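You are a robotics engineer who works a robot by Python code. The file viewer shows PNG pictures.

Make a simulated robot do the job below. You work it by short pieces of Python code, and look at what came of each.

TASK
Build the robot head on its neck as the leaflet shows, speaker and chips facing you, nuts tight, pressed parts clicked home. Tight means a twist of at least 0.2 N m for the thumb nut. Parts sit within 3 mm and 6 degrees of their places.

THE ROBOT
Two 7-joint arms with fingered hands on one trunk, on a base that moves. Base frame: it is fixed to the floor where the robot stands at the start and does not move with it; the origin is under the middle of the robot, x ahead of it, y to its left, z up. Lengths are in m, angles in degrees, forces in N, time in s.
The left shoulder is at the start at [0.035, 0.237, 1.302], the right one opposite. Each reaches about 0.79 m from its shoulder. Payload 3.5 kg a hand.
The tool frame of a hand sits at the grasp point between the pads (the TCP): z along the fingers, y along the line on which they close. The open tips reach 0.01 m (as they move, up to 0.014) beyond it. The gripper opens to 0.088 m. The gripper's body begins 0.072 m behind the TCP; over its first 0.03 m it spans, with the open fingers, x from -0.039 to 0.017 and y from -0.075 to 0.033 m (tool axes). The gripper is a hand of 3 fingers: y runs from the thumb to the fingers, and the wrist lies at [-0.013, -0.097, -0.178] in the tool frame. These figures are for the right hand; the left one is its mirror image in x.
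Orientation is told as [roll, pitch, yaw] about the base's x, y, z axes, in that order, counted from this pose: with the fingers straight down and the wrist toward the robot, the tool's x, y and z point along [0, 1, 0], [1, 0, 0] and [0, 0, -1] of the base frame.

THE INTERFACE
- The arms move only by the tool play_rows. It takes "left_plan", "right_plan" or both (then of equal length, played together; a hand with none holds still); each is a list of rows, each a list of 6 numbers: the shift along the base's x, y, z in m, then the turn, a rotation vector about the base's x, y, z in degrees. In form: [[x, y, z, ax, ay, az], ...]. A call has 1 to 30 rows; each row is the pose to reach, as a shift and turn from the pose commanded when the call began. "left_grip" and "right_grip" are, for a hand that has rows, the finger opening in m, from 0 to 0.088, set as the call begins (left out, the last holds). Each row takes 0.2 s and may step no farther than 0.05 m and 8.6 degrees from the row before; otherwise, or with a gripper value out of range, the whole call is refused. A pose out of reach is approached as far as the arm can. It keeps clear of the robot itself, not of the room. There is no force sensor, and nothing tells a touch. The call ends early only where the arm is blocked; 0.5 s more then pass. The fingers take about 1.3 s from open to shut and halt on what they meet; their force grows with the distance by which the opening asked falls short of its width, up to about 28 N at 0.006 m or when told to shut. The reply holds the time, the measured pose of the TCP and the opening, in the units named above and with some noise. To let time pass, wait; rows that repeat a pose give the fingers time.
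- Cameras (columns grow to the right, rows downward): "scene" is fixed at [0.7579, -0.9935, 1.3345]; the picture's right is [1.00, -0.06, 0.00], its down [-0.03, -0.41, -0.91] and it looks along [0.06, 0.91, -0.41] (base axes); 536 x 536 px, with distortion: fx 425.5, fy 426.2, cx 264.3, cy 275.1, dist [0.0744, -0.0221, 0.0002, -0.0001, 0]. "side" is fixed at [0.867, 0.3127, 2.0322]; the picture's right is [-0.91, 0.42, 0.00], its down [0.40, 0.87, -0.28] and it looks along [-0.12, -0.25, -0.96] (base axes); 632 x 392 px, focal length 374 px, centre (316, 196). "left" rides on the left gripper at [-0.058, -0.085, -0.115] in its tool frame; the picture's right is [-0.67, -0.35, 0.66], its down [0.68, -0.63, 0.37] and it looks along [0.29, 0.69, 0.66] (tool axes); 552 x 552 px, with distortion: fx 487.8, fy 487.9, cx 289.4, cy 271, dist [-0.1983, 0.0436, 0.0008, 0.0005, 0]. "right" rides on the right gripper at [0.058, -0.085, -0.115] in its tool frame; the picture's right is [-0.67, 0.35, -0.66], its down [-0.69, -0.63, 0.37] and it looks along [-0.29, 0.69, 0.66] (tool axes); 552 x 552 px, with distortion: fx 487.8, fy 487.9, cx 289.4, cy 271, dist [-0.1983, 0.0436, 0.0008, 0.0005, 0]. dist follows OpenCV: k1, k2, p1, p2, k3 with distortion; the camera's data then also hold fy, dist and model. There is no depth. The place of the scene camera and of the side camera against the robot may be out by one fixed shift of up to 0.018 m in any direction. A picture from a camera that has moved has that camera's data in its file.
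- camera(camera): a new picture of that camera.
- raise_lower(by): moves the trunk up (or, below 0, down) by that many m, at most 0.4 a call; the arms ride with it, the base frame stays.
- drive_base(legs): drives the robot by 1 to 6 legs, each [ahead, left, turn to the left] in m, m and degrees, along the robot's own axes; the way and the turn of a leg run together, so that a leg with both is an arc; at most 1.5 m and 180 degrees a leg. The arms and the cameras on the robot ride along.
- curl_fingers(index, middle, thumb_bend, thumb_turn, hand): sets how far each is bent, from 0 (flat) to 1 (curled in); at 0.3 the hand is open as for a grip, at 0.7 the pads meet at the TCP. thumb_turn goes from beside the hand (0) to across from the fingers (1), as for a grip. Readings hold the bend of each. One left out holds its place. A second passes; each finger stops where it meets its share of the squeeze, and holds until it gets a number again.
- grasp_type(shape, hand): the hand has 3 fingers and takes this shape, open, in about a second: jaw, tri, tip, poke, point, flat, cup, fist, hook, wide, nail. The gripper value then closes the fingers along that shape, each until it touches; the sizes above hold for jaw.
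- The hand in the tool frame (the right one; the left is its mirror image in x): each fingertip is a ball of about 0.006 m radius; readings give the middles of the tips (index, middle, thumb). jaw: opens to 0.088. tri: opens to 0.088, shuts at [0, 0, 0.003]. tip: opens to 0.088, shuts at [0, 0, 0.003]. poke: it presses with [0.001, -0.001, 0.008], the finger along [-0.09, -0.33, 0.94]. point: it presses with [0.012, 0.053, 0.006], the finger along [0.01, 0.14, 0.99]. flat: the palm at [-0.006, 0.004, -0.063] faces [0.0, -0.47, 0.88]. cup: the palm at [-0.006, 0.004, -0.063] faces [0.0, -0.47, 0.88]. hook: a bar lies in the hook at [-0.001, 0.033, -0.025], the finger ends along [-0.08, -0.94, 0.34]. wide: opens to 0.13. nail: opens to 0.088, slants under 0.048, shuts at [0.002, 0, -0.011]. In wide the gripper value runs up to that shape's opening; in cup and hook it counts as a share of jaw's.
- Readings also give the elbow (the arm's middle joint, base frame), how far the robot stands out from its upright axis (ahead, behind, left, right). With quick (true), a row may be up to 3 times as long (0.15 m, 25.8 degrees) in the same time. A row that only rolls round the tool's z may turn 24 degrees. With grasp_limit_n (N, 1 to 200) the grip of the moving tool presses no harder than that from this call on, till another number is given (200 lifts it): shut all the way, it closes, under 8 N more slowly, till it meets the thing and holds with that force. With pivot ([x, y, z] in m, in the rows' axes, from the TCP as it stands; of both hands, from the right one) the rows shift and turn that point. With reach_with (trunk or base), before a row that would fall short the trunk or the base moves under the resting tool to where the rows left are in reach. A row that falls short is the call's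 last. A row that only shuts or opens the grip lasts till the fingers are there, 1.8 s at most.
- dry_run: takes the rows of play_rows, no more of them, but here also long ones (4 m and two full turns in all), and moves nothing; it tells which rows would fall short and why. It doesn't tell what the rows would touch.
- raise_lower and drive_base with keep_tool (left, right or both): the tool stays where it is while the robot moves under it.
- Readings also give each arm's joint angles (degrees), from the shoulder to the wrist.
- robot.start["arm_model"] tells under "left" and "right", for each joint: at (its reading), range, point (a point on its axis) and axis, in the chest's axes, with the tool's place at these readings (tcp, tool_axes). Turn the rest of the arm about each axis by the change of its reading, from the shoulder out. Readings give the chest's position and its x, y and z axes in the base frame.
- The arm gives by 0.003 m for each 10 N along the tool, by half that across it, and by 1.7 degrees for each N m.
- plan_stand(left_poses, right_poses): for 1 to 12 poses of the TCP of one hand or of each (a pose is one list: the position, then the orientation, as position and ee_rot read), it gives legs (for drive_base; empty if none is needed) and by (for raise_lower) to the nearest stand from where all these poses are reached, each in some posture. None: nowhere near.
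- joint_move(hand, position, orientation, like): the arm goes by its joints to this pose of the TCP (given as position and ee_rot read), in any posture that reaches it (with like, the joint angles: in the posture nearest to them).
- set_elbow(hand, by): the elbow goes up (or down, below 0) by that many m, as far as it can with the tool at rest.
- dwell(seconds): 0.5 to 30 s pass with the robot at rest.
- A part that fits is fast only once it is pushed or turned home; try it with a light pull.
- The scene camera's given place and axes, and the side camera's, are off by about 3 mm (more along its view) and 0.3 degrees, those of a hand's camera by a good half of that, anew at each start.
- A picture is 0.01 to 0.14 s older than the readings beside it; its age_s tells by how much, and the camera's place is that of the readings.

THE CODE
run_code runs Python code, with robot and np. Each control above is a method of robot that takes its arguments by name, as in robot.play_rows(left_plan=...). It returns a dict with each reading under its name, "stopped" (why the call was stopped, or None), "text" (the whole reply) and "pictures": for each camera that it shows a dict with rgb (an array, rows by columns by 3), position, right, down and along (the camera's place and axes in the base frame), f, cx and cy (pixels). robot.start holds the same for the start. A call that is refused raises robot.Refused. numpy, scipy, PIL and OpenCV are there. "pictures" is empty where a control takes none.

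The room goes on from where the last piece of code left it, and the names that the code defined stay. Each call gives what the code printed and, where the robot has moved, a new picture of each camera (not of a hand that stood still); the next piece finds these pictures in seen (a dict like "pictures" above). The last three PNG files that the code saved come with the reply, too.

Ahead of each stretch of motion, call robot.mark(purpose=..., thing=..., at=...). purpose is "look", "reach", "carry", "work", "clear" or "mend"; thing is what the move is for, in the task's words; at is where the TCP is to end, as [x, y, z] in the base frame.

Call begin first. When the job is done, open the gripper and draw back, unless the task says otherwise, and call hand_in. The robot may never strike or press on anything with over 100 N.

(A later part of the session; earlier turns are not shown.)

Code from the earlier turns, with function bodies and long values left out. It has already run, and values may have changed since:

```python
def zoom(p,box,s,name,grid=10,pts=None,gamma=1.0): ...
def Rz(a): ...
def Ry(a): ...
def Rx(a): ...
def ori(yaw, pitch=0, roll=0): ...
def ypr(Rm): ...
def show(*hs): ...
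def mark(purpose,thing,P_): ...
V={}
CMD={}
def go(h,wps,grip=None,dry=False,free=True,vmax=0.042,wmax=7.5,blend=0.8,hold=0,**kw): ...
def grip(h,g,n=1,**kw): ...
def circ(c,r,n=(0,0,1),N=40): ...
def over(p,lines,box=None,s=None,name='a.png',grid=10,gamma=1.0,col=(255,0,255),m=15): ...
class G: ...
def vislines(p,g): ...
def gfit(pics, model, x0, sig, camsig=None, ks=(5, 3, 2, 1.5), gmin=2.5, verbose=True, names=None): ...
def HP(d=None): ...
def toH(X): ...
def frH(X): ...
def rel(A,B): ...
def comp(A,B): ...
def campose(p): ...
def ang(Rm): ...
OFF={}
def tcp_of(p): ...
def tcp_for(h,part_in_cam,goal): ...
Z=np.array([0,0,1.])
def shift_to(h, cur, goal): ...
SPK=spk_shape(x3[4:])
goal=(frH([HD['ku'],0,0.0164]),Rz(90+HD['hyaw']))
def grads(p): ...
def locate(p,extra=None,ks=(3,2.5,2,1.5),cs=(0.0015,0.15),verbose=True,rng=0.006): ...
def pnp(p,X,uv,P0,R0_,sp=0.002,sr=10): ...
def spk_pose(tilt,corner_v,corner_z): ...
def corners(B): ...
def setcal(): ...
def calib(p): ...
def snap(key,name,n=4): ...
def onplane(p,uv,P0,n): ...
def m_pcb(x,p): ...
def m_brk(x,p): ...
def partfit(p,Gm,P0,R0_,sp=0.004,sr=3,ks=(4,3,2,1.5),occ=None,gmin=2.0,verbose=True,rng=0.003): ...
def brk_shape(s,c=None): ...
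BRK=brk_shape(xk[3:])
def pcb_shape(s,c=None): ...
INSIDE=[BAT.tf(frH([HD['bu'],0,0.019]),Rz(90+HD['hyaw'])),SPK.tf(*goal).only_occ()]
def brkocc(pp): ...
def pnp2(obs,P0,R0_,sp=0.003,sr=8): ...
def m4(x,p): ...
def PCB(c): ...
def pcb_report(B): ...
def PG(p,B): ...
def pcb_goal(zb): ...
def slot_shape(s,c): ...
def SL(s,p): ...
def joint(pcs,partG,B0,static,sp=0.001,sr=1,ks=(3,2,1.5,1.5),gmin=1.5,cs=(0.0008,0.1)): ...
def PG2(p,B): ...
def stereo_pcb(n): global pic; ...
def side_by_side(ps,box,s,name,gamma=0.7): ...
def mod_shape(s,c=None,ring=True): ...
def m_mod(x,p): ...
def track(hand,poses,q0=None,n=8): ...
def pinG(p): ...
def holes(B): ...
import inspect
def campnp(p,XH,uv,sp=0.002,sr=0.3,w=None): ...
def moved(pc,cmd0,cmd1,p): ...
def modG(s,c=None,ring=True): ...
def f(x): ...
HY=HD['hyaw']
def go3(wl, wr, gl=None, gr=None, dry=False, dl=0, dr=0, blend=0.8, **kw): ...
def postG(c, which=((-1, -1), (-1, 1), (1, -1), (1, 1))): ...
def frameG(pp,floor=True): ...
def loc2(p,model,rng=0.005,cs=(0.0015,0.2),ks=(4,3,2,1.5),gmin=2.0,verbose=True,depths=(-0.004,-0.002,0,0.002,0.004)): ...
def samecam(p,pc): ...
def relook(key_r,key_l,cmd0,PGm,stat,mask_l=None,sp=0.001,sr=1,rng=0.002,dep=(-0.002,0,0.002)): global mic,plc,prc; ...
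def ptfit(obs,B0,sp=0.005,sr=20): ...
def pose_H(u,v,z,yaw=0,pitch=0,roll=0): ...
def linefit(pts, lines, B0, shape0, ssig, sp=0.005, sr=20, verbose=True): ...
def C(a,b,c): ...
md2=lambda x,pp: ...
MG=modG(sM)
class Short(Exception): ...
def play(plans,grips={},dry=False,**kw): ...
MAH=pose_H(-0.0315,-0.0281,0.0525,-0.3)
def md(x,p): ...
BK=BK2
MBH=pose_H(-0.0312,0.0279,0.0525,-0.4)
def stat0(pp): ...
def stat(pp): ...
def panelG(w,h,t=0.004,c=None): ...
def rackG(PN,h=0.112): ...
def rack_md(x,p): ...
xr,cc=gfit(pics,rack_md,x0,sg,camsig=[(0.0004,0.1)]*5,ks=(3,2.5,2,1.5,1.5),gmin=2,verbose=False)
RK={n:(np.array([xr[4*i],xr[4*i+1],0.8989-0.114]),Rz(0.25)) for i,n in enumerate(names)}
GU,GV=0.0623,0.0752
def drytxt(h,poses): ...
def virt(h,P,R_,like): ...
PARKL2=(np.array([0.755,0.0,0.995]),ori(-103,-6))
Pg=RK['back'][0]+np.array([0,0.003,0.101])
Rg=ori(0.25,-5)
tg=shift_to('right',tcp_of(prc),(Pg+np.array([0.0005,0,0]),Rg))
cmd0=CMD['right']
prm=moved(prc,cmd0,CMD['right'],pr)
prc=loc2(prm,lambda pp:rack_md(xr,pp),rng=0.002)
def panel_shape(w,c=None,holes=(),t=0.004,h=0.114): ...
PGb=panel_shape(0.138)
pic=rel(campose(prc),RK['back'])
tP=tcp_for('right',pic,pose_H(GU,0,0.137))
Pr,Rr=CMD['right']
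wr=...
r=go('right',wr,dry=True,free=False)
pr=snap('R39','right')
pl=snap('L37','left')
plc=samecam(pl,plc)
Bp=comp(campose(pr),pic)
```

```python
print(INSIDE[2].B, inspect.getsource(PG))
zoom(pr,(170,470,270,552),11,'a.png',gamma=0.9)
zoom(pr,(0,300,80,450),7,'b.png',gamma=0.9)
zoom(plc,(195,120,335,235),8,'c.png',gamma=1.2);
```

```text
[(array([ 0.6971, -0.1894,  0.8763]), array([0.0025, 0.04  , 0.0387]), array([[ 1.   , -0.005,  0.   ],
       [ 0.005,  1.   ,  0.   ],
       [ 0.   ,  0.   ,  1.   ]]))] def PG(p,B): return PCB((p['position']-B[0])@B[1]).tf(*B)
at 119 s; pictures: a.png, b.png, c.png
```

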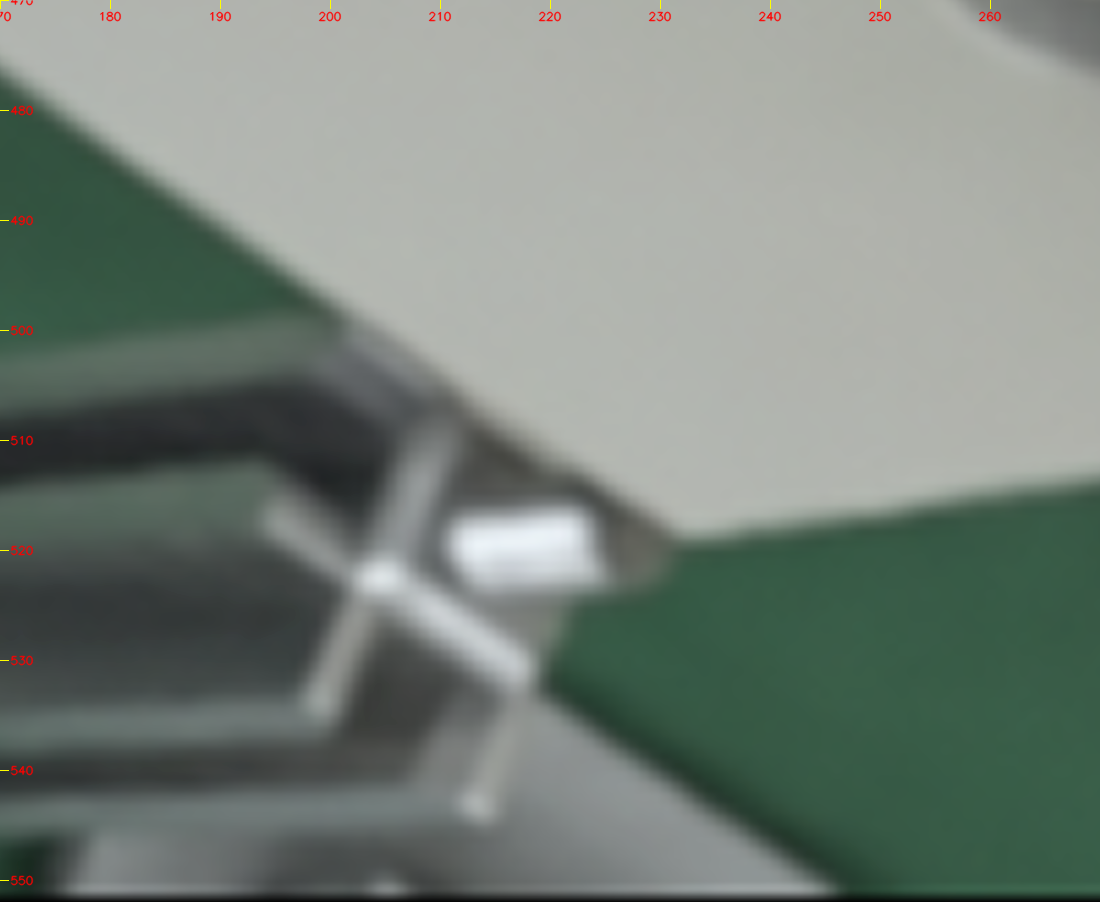

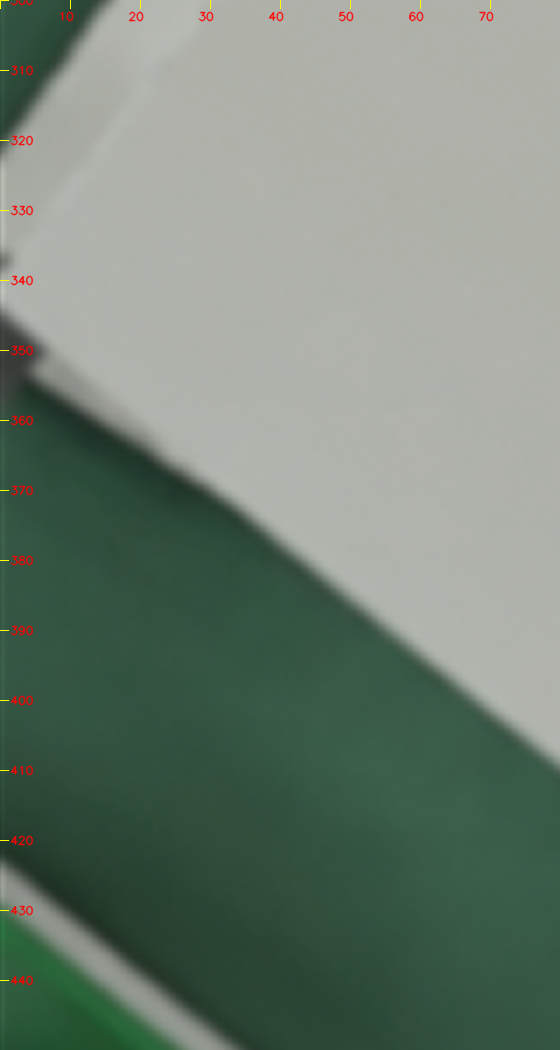

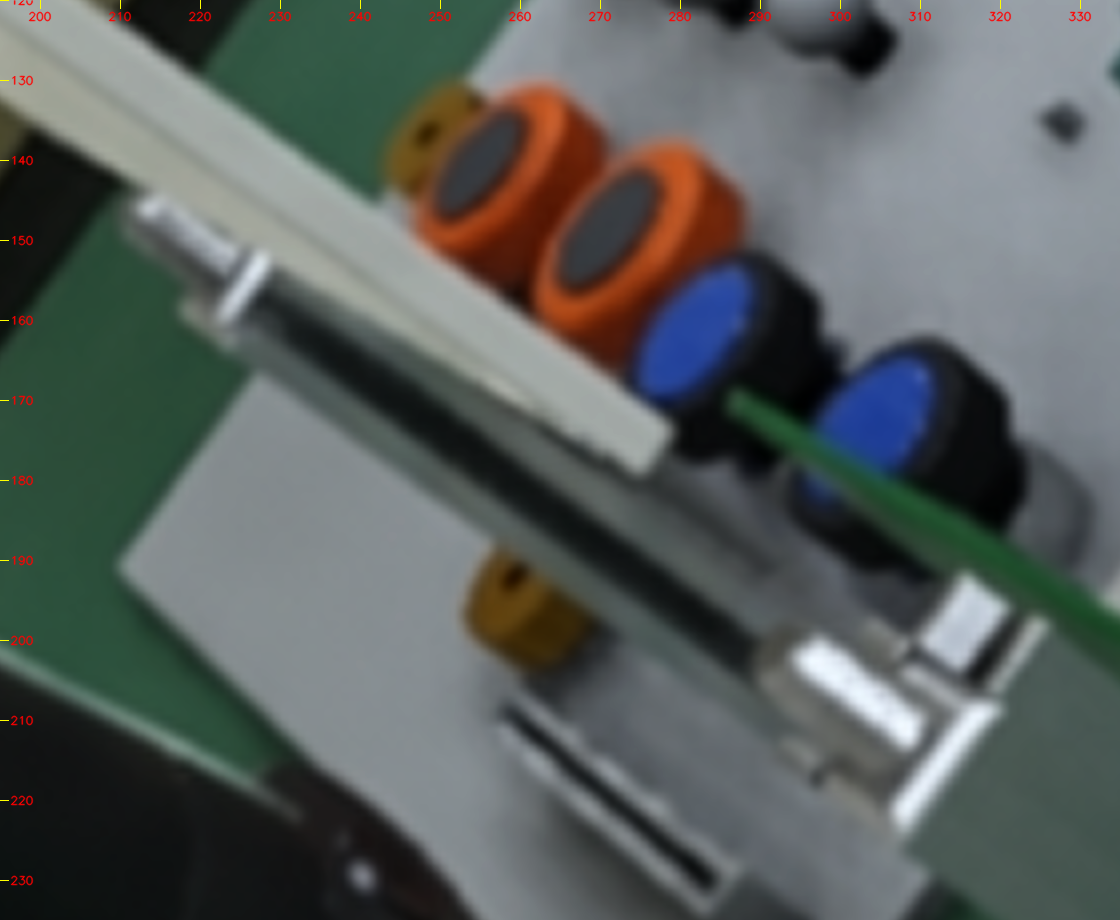

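```python
def pcbG(x): return G().box([-0.0008,-x[3]/2,0.009],[0.0008,x[3]/2,x[2]],n=(3,16,12)).tf(frH([x[0],x[1],0]),Rz(HY)@Ry(x[4]))
md=lambda x,p: pcbG(x)+frameG(p).only_occ()+INSIDE[0].only_occ()
xp,_=gfit([V['R26c'],V['R29c'],V['R34c'],V['R36c'],V['L35c']],md,[0.043,0,0.0775,0.08,0],[0.001,0.001,0.001,0.001,0.5],ks=(3,2,1.5),names='u v top w tilt'.split())
PCBS=pcbG(xp)
def studG(p,r=0.0025):
    g=G()
    for b in(-1,1):
        c=np.array([GU,b*GV,0.1145]); d=toH(p['position'])-c; n=np.cross(d,Z); n/=np.linalg.norm(n)
        for s in(-1,1): g.line(c+s*n*r,c+s*n*r+0.0105*Z,n=6)
        g.occ(c-[0.0017,0.0017,0],c+[0.0017,0.0017,0.011])
    return g.tf(*HP())
def stat(pp): return frameG(pp)+INSIDE[0]+INSIDE[1]+PCBS+BRK.tf(*BK)+SPK.tf(*goal)+MG.tf(*MAH)+MG.tf(*MBH)+studG(pp)
XHr=[(0.0568,-0.0697,0.1132),(0.057,-0.0637,0.114),(0.0508,-0.0698,0.114),(0.0508,-0.0804,0.114),(GU,-GV,0.126),(xp[0]+0.0008,xp[1]-xp[3]/2,xp[2])]
uvr=[(204.5,522.5),(195,517),(199,534),(213.5,543.5),(227,519.7),(118,514)]
prc=campnp(V['R39'],XHr,uvr,sp=0.0015,sr=0.25,w=[1,1,1,1,0.5,0.3])
plc=loc2(plc,lambda pp:stat(pp)+PGb.tf(*Bp).only_occ(),rng=0.001,depths=(0,))
def Cp(a,b,c): return lambda s:(a*0.002,b*s[0]/2,c*s[1])
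pts=[(prc,Cp(-1,-1,0),(231.5,519.3)),(prc,Cp(-1,-1,1),(431,485)),(prc,Cp(-1,1,1),(120,191.5)),(plc,Cp(-1,1,0),(279.5,174)),(plc,Cp(1,1,0),(275.8,179.7))]
lines=[(prc,Cp(-1,-1,0),Cp(-1,1,0),(80,410.3)),(prc,Cp(-1,-1,0),Cp(-1,1,0),(4,347.7)),(plc,Cp(-1,1,0),Cp(-1,1,1),(203.5,120)),(plc,Cp(1,1,0),Cp(1,-1,0),(209,143))]
Bp,s_=linefit(pts,lines,comp(campose(prc),pic),[0.138,0.114],[0.0003,0.001],sp=0.003,sr=3)
print(toH(Bp[0]),ang(HP()[1].T@Bp[1]),s_)
Bp,(prc,plc)=joint([prc,plc],lambda pp,B:PGb.tf(*B),Bp,stat,sp=0.001,sr=0.5,ks=(2,1.5,1.5),cs=(0.0005,0.1))
def corners(B,w): return [toH(B[0]+B[1]@np.array([0,s*w/2,0])).round(4) for s in(1,-1)]
print(toH(Bp[0]),ang(HP()[1].T@Bp[1]),corners(Bp,0.138))
over(prc,vislines(prc,stat(prc)+PGb.tf(*Bp)),box=(0,300,300,552),name='a.png',gamma=0.9,grid=20)
over(plc,vislines(plc,stat(plc)+PGb.tf(*Bp)),box=(150,80,350,240),name='b.png',gamma=0.9,grid=20);
```

```text
u=0.0425(0.0001)  v=0.0003(0.0001)  top=0.0771(0.0001)  w=0.0812(0.0002)  tilt=0.3857(0.0997)
[(28, 0.71), (31, 0.42), (15, 0.61), (10, 0.33), (77, 0.35)]
cam shift [-0.3 -1.4  0.6] rot [-0.22  0.06 -0.02]
[[-1.8, 0.8], [0.4, 0.1], [0.2, -0.5], [0.4, -0.1], [1.4, -1.7], [-0.6, 5.4]]
left cam shift [-0.2 -0.5 -0.2] in tool [-0.   0.5  0.3] rot [-0.  0.  0.] score 0.86
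res [-1.5  0.4  0.8 -1.  -0.5  0.9 -0.4 -0.1 -0.9  0.5 -0.3 -0.4 -0.1 -1.1]
[ 0.0579 -0.0002  0.1375] [1.15 1.44 0.21] [0.1385 0.1143]
fit [-0.0001 -0.001   0.0002 -0.8241 -0.4091  0.2097] sd [0.0001 0.0001 0.0001 0.0686 0.0442 0.0403]
[(214, 0.23), (867, 0.42)]
  cam 0 [-1.1  0.1 -0.5] [-0.09 -0.22  0.02]
  cam 1 [0.1 0.  0.1] [0.03 0.06 0.02]
[ 0.0578 -0.0012  0.1377] [ 1.34  1.05 -0.63] [array([0.0562, 0.0678, 0.1369]), array([ 0.0595, -0.0702,  0.1384])]
at 119 s; pictures: a.png, b.png
```

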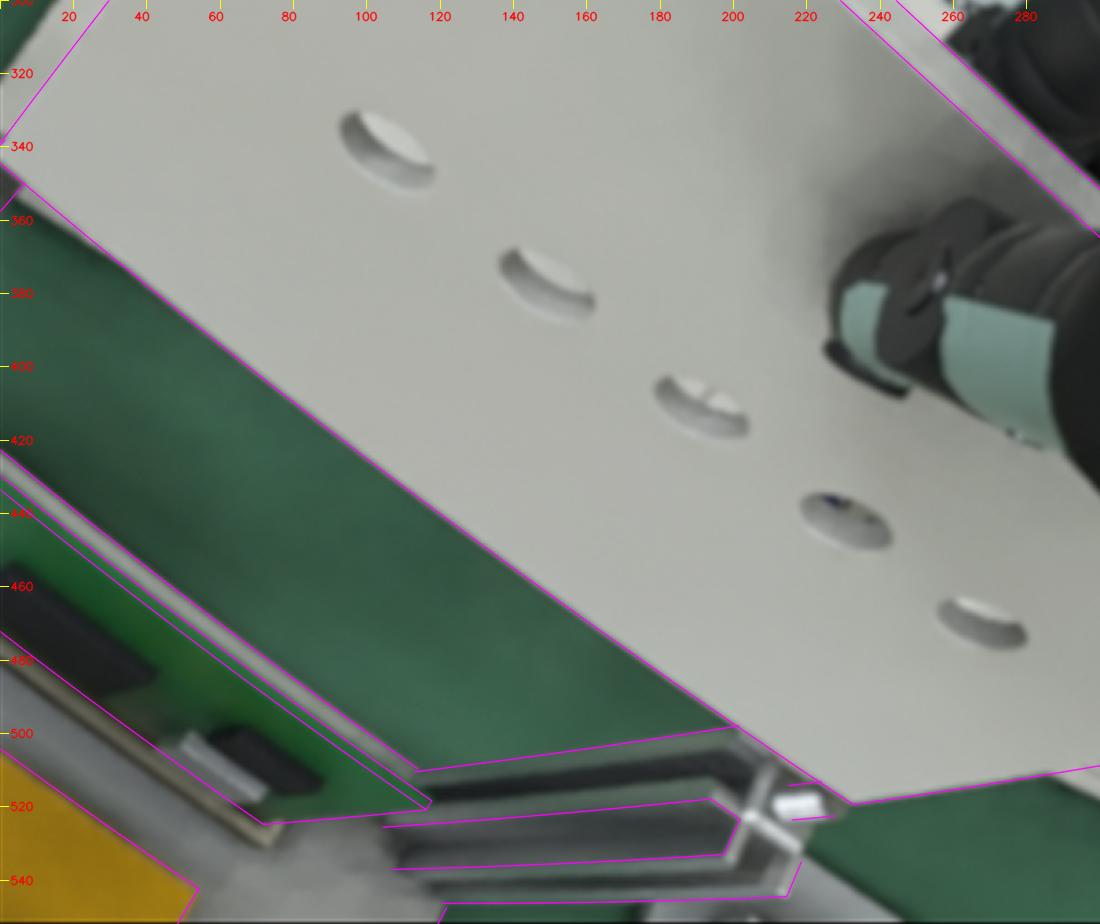

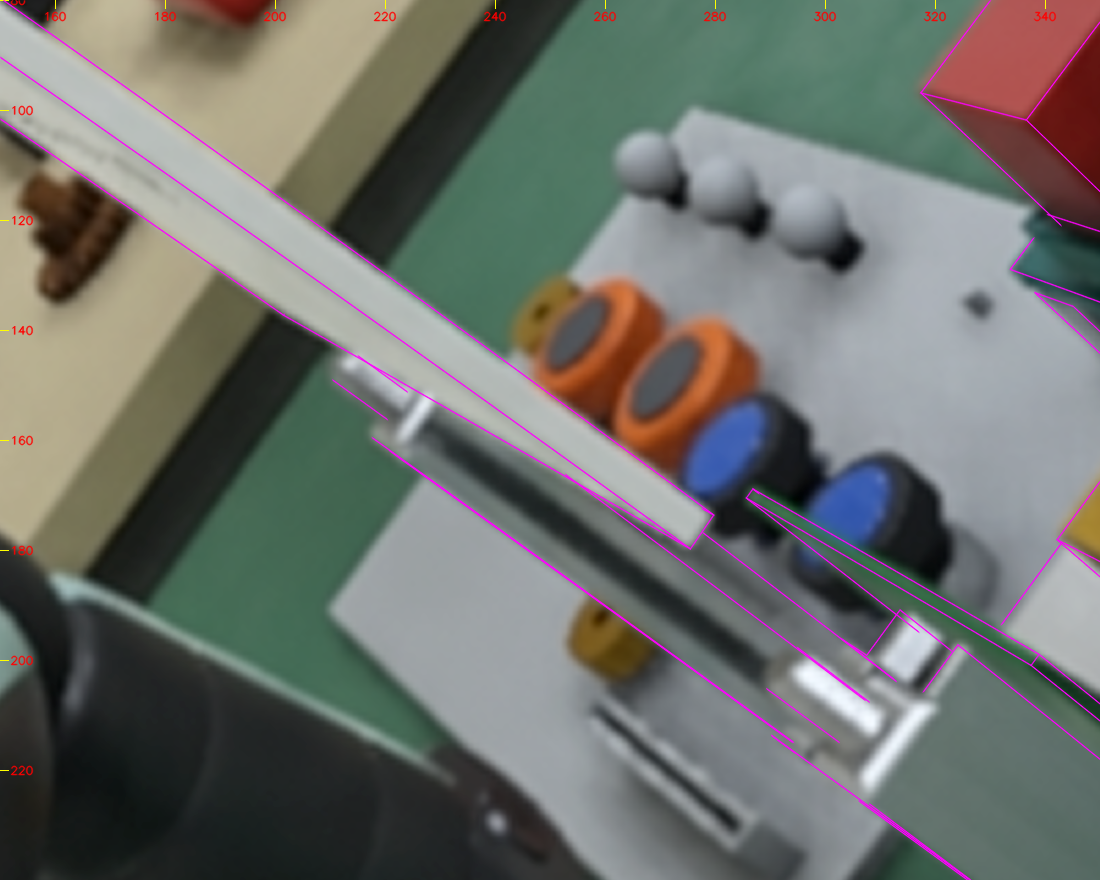

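```python
Bp=(Bp[0]+np.array([0,0.0004,0]),Rx(0.3)@Bp[1]); mic=rel(campose(prc),Bp)
seq=[pose_H(0.0605,0.0002,0.1345,0.5,0.5,0.7),pose_H(GU,0.0008,0.127,0,0,1.7),pose_H(GU,0.0010,0.1195,0,0,2)]
ps=[shift_to('right',Bp,s) for s in seq]
cmd0=CMD['right']
play({'right':ps}); show()
Bp=relook('R40','L38',cmd0,PGb,stat,None,rng=0.0015,dep=(0,),sp=0.0007,sr=0.4); print(corners(Bp,0.138))
over(prc,vislines(prc,stat(prc)+PGb.tf(*Bp)),box=(150,450,290,552),name='a.png',gamma=0.9,grid=20)
over(plc,vislines(plc,stat(plc)+PGb.tf(*Bp)),box=(195,120,345,240),name='b.png',gamma=1.1,grid=20);
over(prc,vislines(prc,stat(prc)+PGb.tf(*Bp)),box=(0,150,460,552),name='c.png',gamma=0.9,grid=20);
```

```text
left [0.7568 0.0003 0.9947] ypr [-103.   -6.    0.] open 0.0266 q [82.0, 52.2, -66.5, 62.1, 159.7, -97.4, -51.2] elb [0.52  0.206 1.167]
right [ 0.7206 -0.1871  1.0573] ypr [-0.9 -5.8  2. ] open 0.0002 q [101.7, 41.2, -77.0, 106.1, 88.3, -100.8, 123.2] elb [ 0.557 -0.486  1.241]
t 120.6 base [ 0.1955 -0.1846] 0.6 chest [ 0.2052 -0.1841  1.1673]
right cam shift [ 0.9 -0.7 -3.4] in tool [-0.8  0.6  3.5] rot [ 0.16  0.19 -0.16] score 0.84
by the hand [ 0.064  -0.0002  0.1166] [ 0.12 -0.19  1.8 ]
left cam shift [-0.1 -0.1 -0.3] in tool [-0.1  0.   0.3] rot [ 0.02 -0.05  0.03] score 0.88
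fit [-0.0009  0.0007  0.0021 -0.3604  0.036  -0.1054] sd [0.0001 0.0002 0.0002 0.0874 0.042  0.0387]
[(199, 0.34), (882, 0.42)]
  cam 0 [-0.9  1.3  2. ] [ 0.01 -0.06 -0.1 ]
  cam 1 [-0.1  0.1  0.1] [ 0.01 -0.    0.03]
part in H [0.0631 0.0005 0.1186] [ 0.01 -0.15  1.44]
[array([0.0631, 0.0694, 0.1204]), array([ 0.0631, -0.0685,  0.1169])]
at 121 s; pictures: scene, right, side, a.png, b.png, c.png
```

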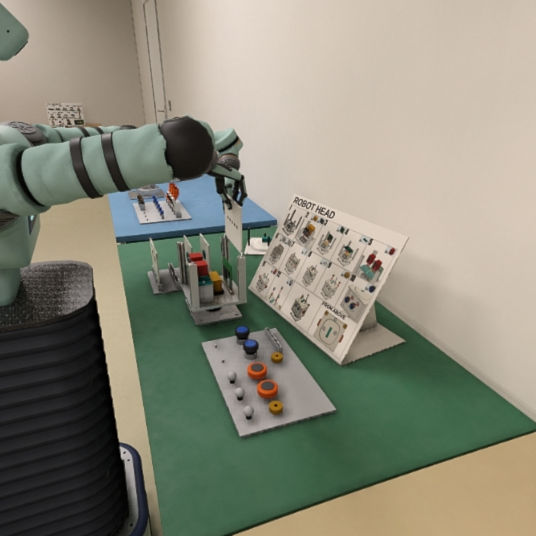

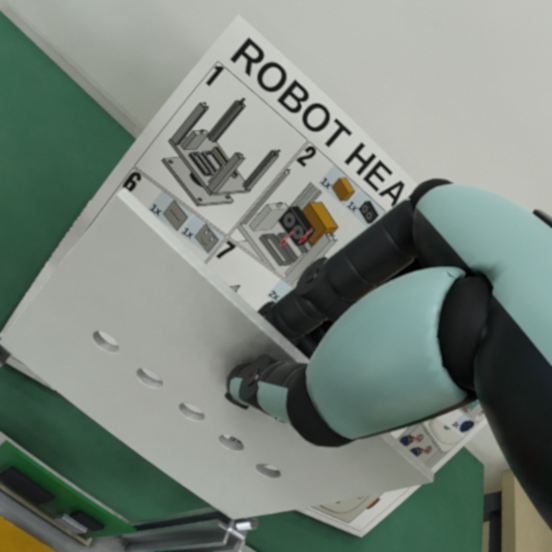

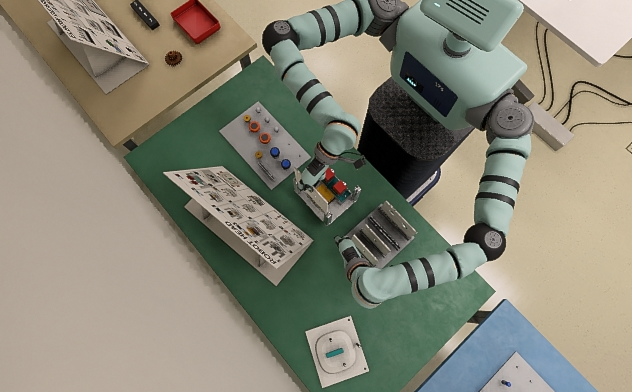

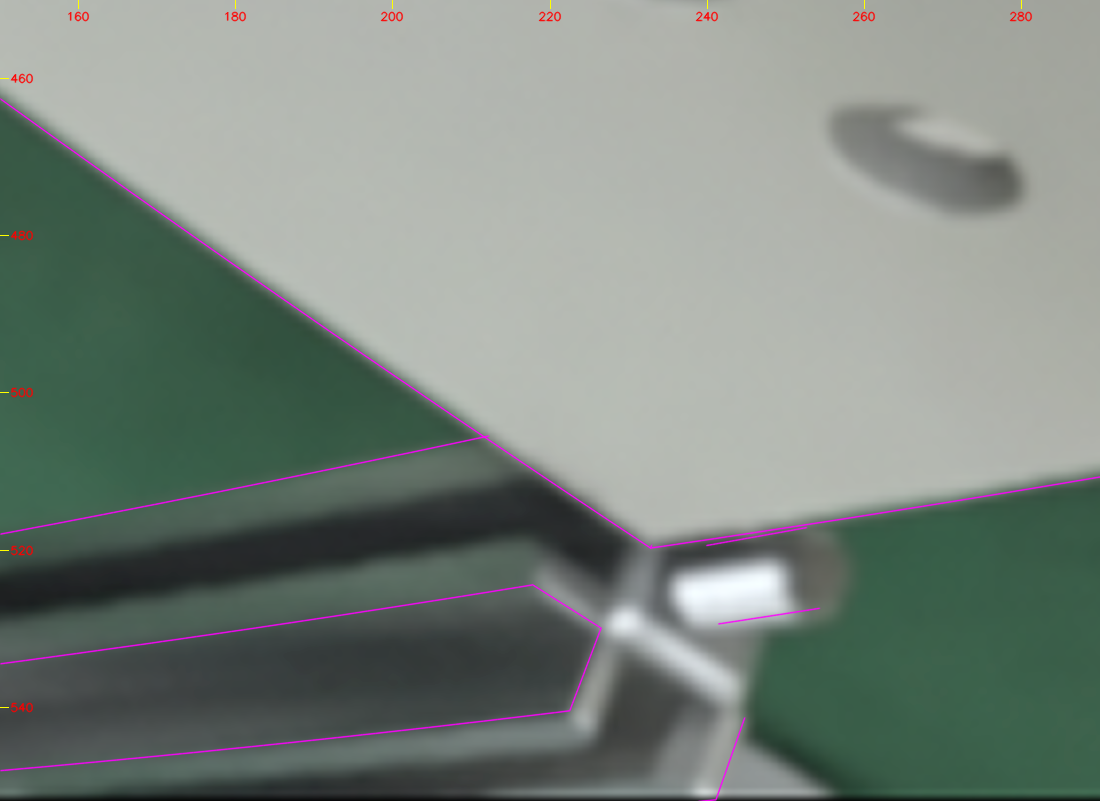

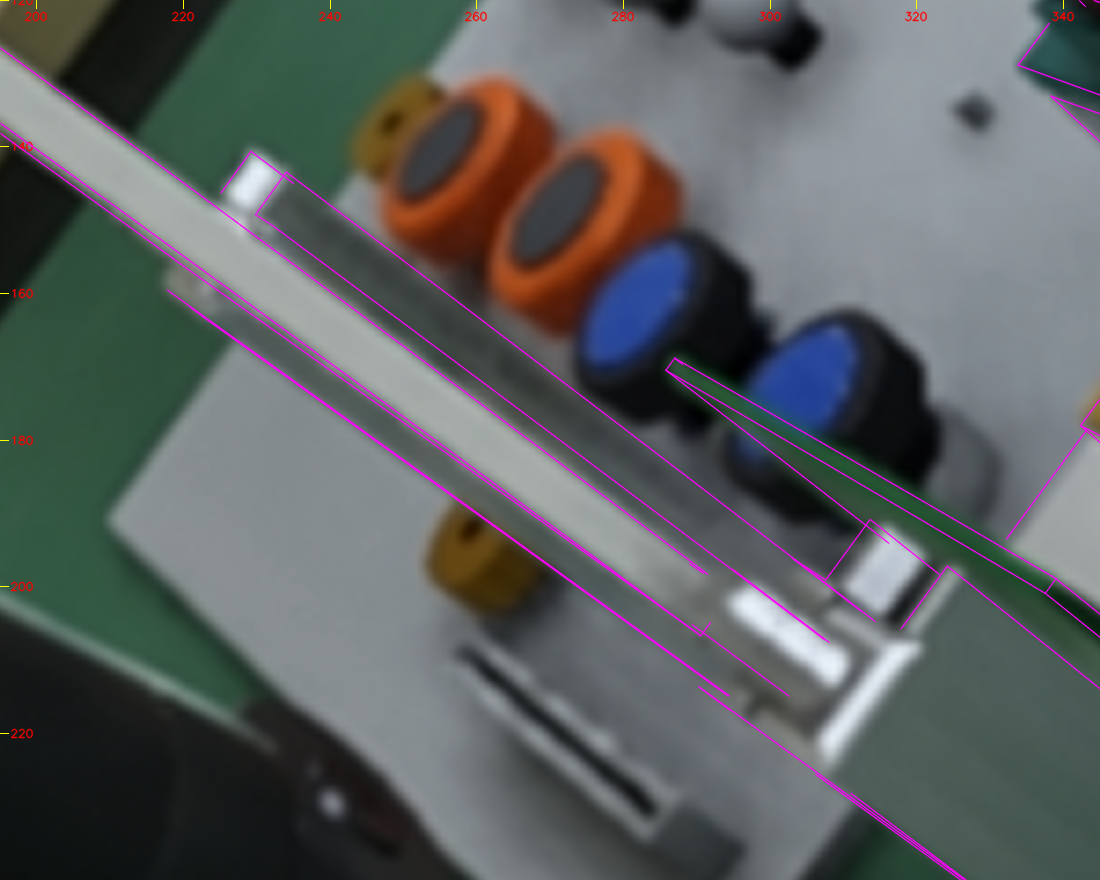

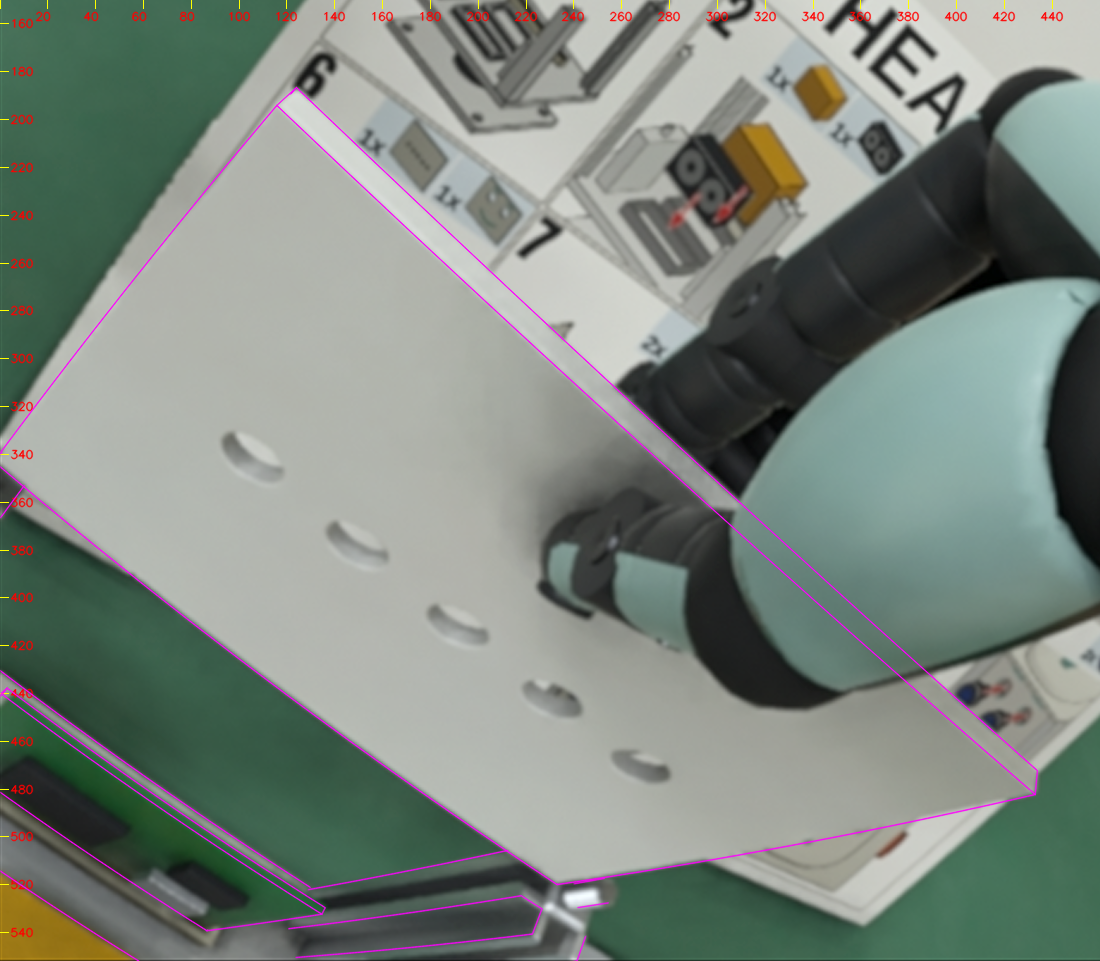

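```python
mic=rel(campose(prc),Bp)
seq=[pose_H(GU,0.0006,0.1165,0,0,2),pose_H(GU,0.0004,0.1138,0,0,2.1),pose_H(GU,-0.0012,0.1134,0,0,2.0),pose_H(GU,-0.0012,0.1105,0,0,1.1),pose_H(GU,-0.0008,0.106,0,0,0.3),pose_H(GU,-0.0005,0.100,0,0,0)]
ps=[shift_to('right',Bp,s) for s in seq]
cmd0=CMD['right']
play({'right':ps}); show()
Bp=relook('R41','L39',cmd0,PGb,stat,None,rng=0.0015,dep=(0,),sp=0.0007,sr=0.4); print(corners(Bp,0.138))
over(prc,vislines(prc,stat(prc)+PGb.tf(*Bp)),box=(170,450,310,552),name='a.png',gamma=0.9,grid=20)
over(plc,vislines(plc,stat(plc)+PGb.tf(*Bp)),box=(140,80,345,240),name='b.png',gamma=1.1,grid=20);
over(prc,vislines(prc,stat(prc)+PGb.tf(*Bp)),box=(0,150,460,552),name='c.png',gamma=0.9,grid=20);
```

```text
left [0.7568 0.0003 0.9946] ypr [-103.   -6.    0.] open 0.0266 q [82.0, 52.2, -66.5, 62.1, 159.7, -97.4, -51.2] elb [0.52  0.206 1.167]
right [ 0.7215 -0.1857  1.039 ] ypr [-0.7 -5.7  1. ] open 0.0002 q [100.4, 39.9, -78.4, 105.8, 86.3, -100.8, 123.9] elb [ 0.557 -0.485  1.232]
t 122.0 base [ 0.1955 -0.1846] 0.6 chest [ 0.2052 -0.1841  1.1673]
right cam shift [0.3 2.4 0.7] in tool [ 2.5  0.3 -0.7] rot [-0.09  0.38  0.11] score 0.76
by the hand [0.0631 0.0009 0.1013] [-0.29 -0.23 -0.17]
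left cam shift [ 0.2  0.  -0. ] in tool [ 0.2 -0.1  0. ] rot [0.03 0.02 0.05] score 0.89
fit [-0.0004 -0.0003  0.0003 -0.2916  0.3154  0.2206] sd [0.0001 0.0001 0.0001 0.0649 0.0412 0.0381]
[(236, 0.34), (865, 0.41)]
  cam 0 [-0.2  0.2  0.5] [-0.01 -0.    0.01]
  cam 1 [-0.   0.   0.2] [ 0.03 -0.02 -0.  ]
part in H [0.0627 0.0006 0.1015] [-0.07  0.08 -0.46]
[array([0.0628, 0.0696, 0.101 ]), array([ 0.0626, -0.0684,  0.1021])]
at 122 s; pictures: scene, right, side, a.png, b.png, c.png
```

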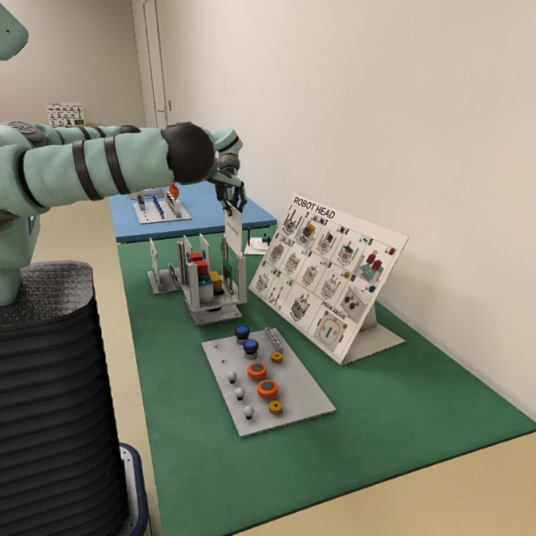

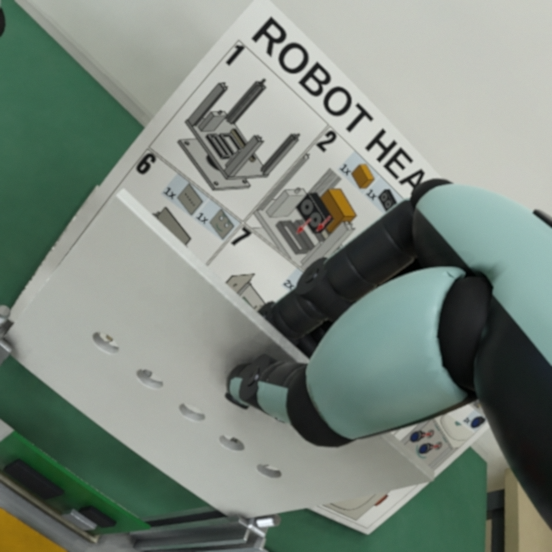

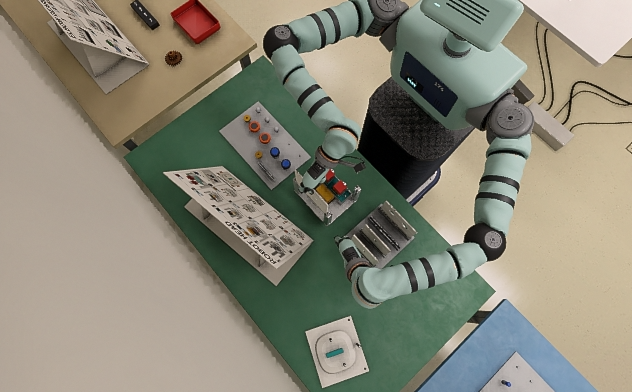

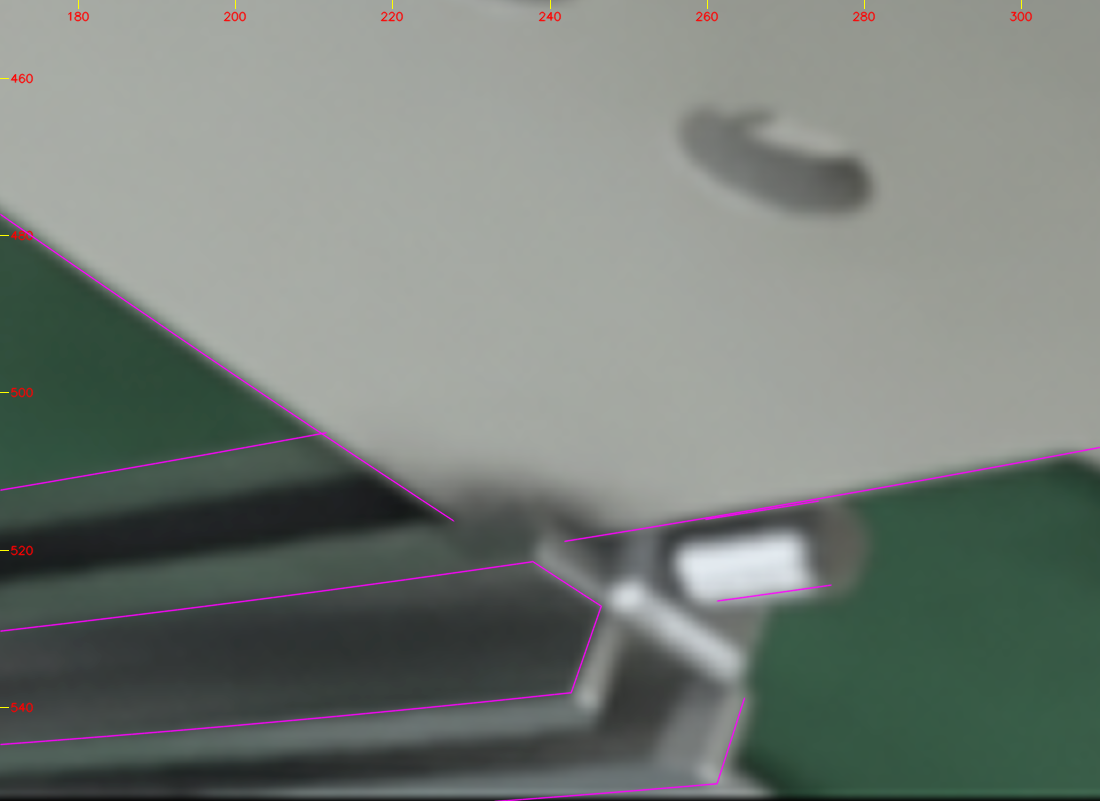

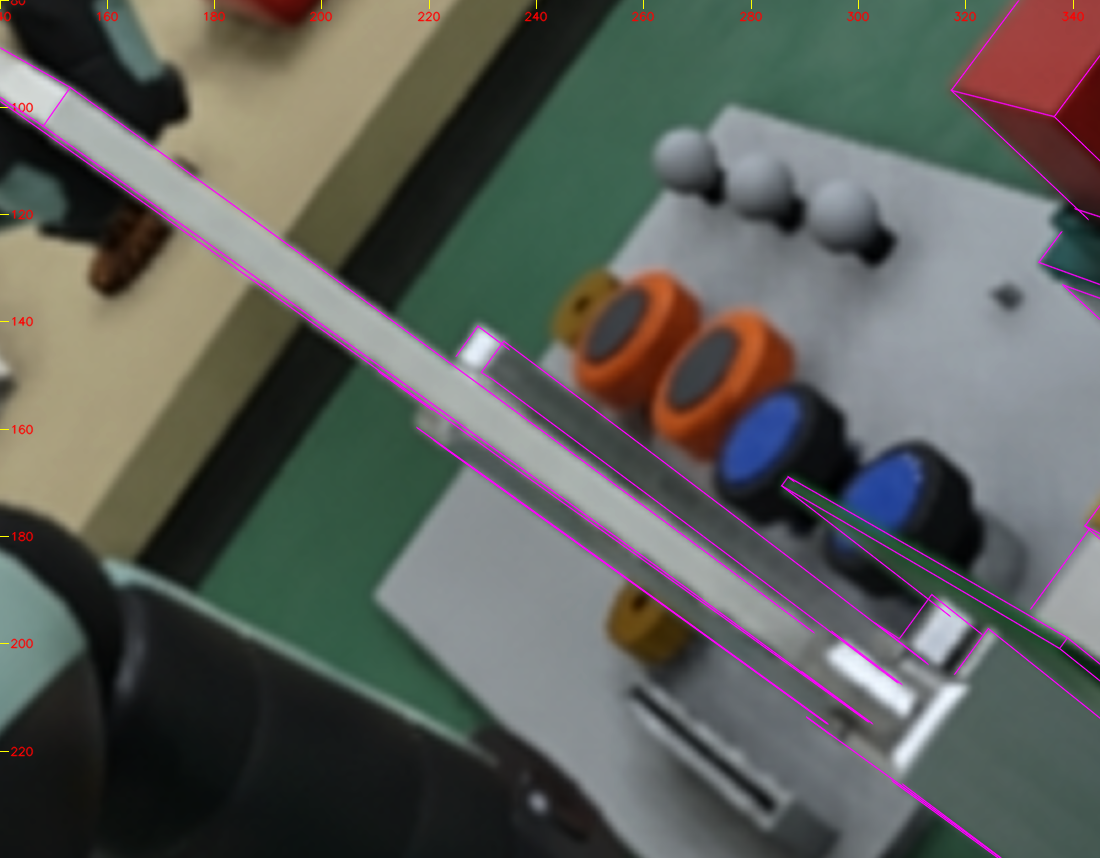

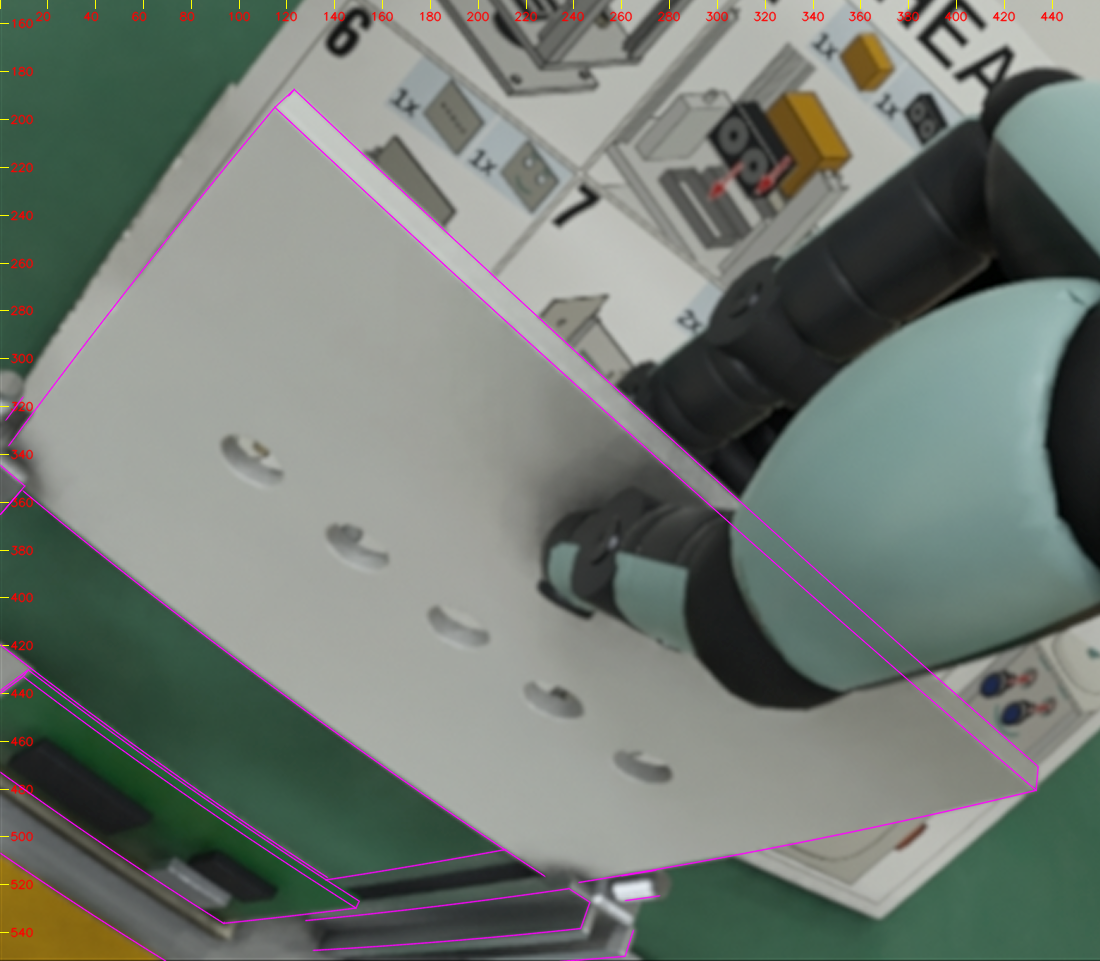

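```python
Pr,Rr=CMD['right']; cmd0=CMD['right']
Rn=Rx(-0.3)@Rr
wr=[(Pr+np.array([-0.0002,0.0008,-0.02]),Rn,0.015),(Pr+np.array([-0.0002,0.0008,-0.09]),Rn,0.022),(Pr+np.array([-0.0002,0.0008,-0.1018]),Rn,0.008)]
r=go('right',wr,dry=True,free=False); assert 'every row' in r['text']
go('right',wr,free=False,blend=0.5)
Bp=relook('R42','L40',cmd0,PGb,stat,None,rng=0.003,dep=(-0.002,0,0.002),sp=0.001,sr=0.4); print(corners(Bp,0.138))
over(plc,vislines(plc,stat(plc)+PGb.tf(*pose_H(GU,0,0))),box=(190,110,440,330),name='b.png',gamma=1.1,grid=20);
over(prc,vislines(prc,stat(prc)+PGb.tf(*pose_H(GU,0,0))),box=(0,150,500,552),name='c.png',gamma=0.9,grid=20);
```

```text
every row is in reach
right fingertips at the last pose, as now bent (base frame): [[0.744, 0.033, 0.933], [0.749, 0.02, 0.934], [0.735, 0.026, 0.934]]
right 8 rows; at [ 0.7195 -0.1855  0.9362] ypr [-0.7 -5.5  0.6] err mm [-0.5  1.   0.1] open 0.0002 t 123.9
right cam shift [-0.  -1.3 -0.9] in tool [-1.3 -0.1  0.9] rot [-0.19  0.05 -0.04] score 0.78
by the hand [ 0.0622 -0.0006 -0.001 ] [-0.4  -0.13 -0.59]
left cam shift [-0.3 -0.6  0.6] in tool [-0.2  0.7 -0.6] rot [-0.1   0.06  0.02] score 0.88
fit [-0.0003  0.0001  0.0003  0.1611 -0.0797  0.3114] sd [0.0003 0.0001 0.0001 0.0794 0.1556 0.0717]
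[(252, 0.4), (849, 0.48)]
  cam 0 [ 0.   0.2 -0.2] [-0.06  0.01 -0.01]
  cam 1 [ 0. -0.  0.] [0.01 0.01 0.  ]
part in H [ 0.0619 -0.0005 -0.0007] [-0.09 -0.21 -0.43]
[array([ 0.0621,  0.0685, -0.0012]), array([ 0.0618, -0.0695, -0.0002])]
at 124 s; pictures: scene, right, side, b.png, c.png
```

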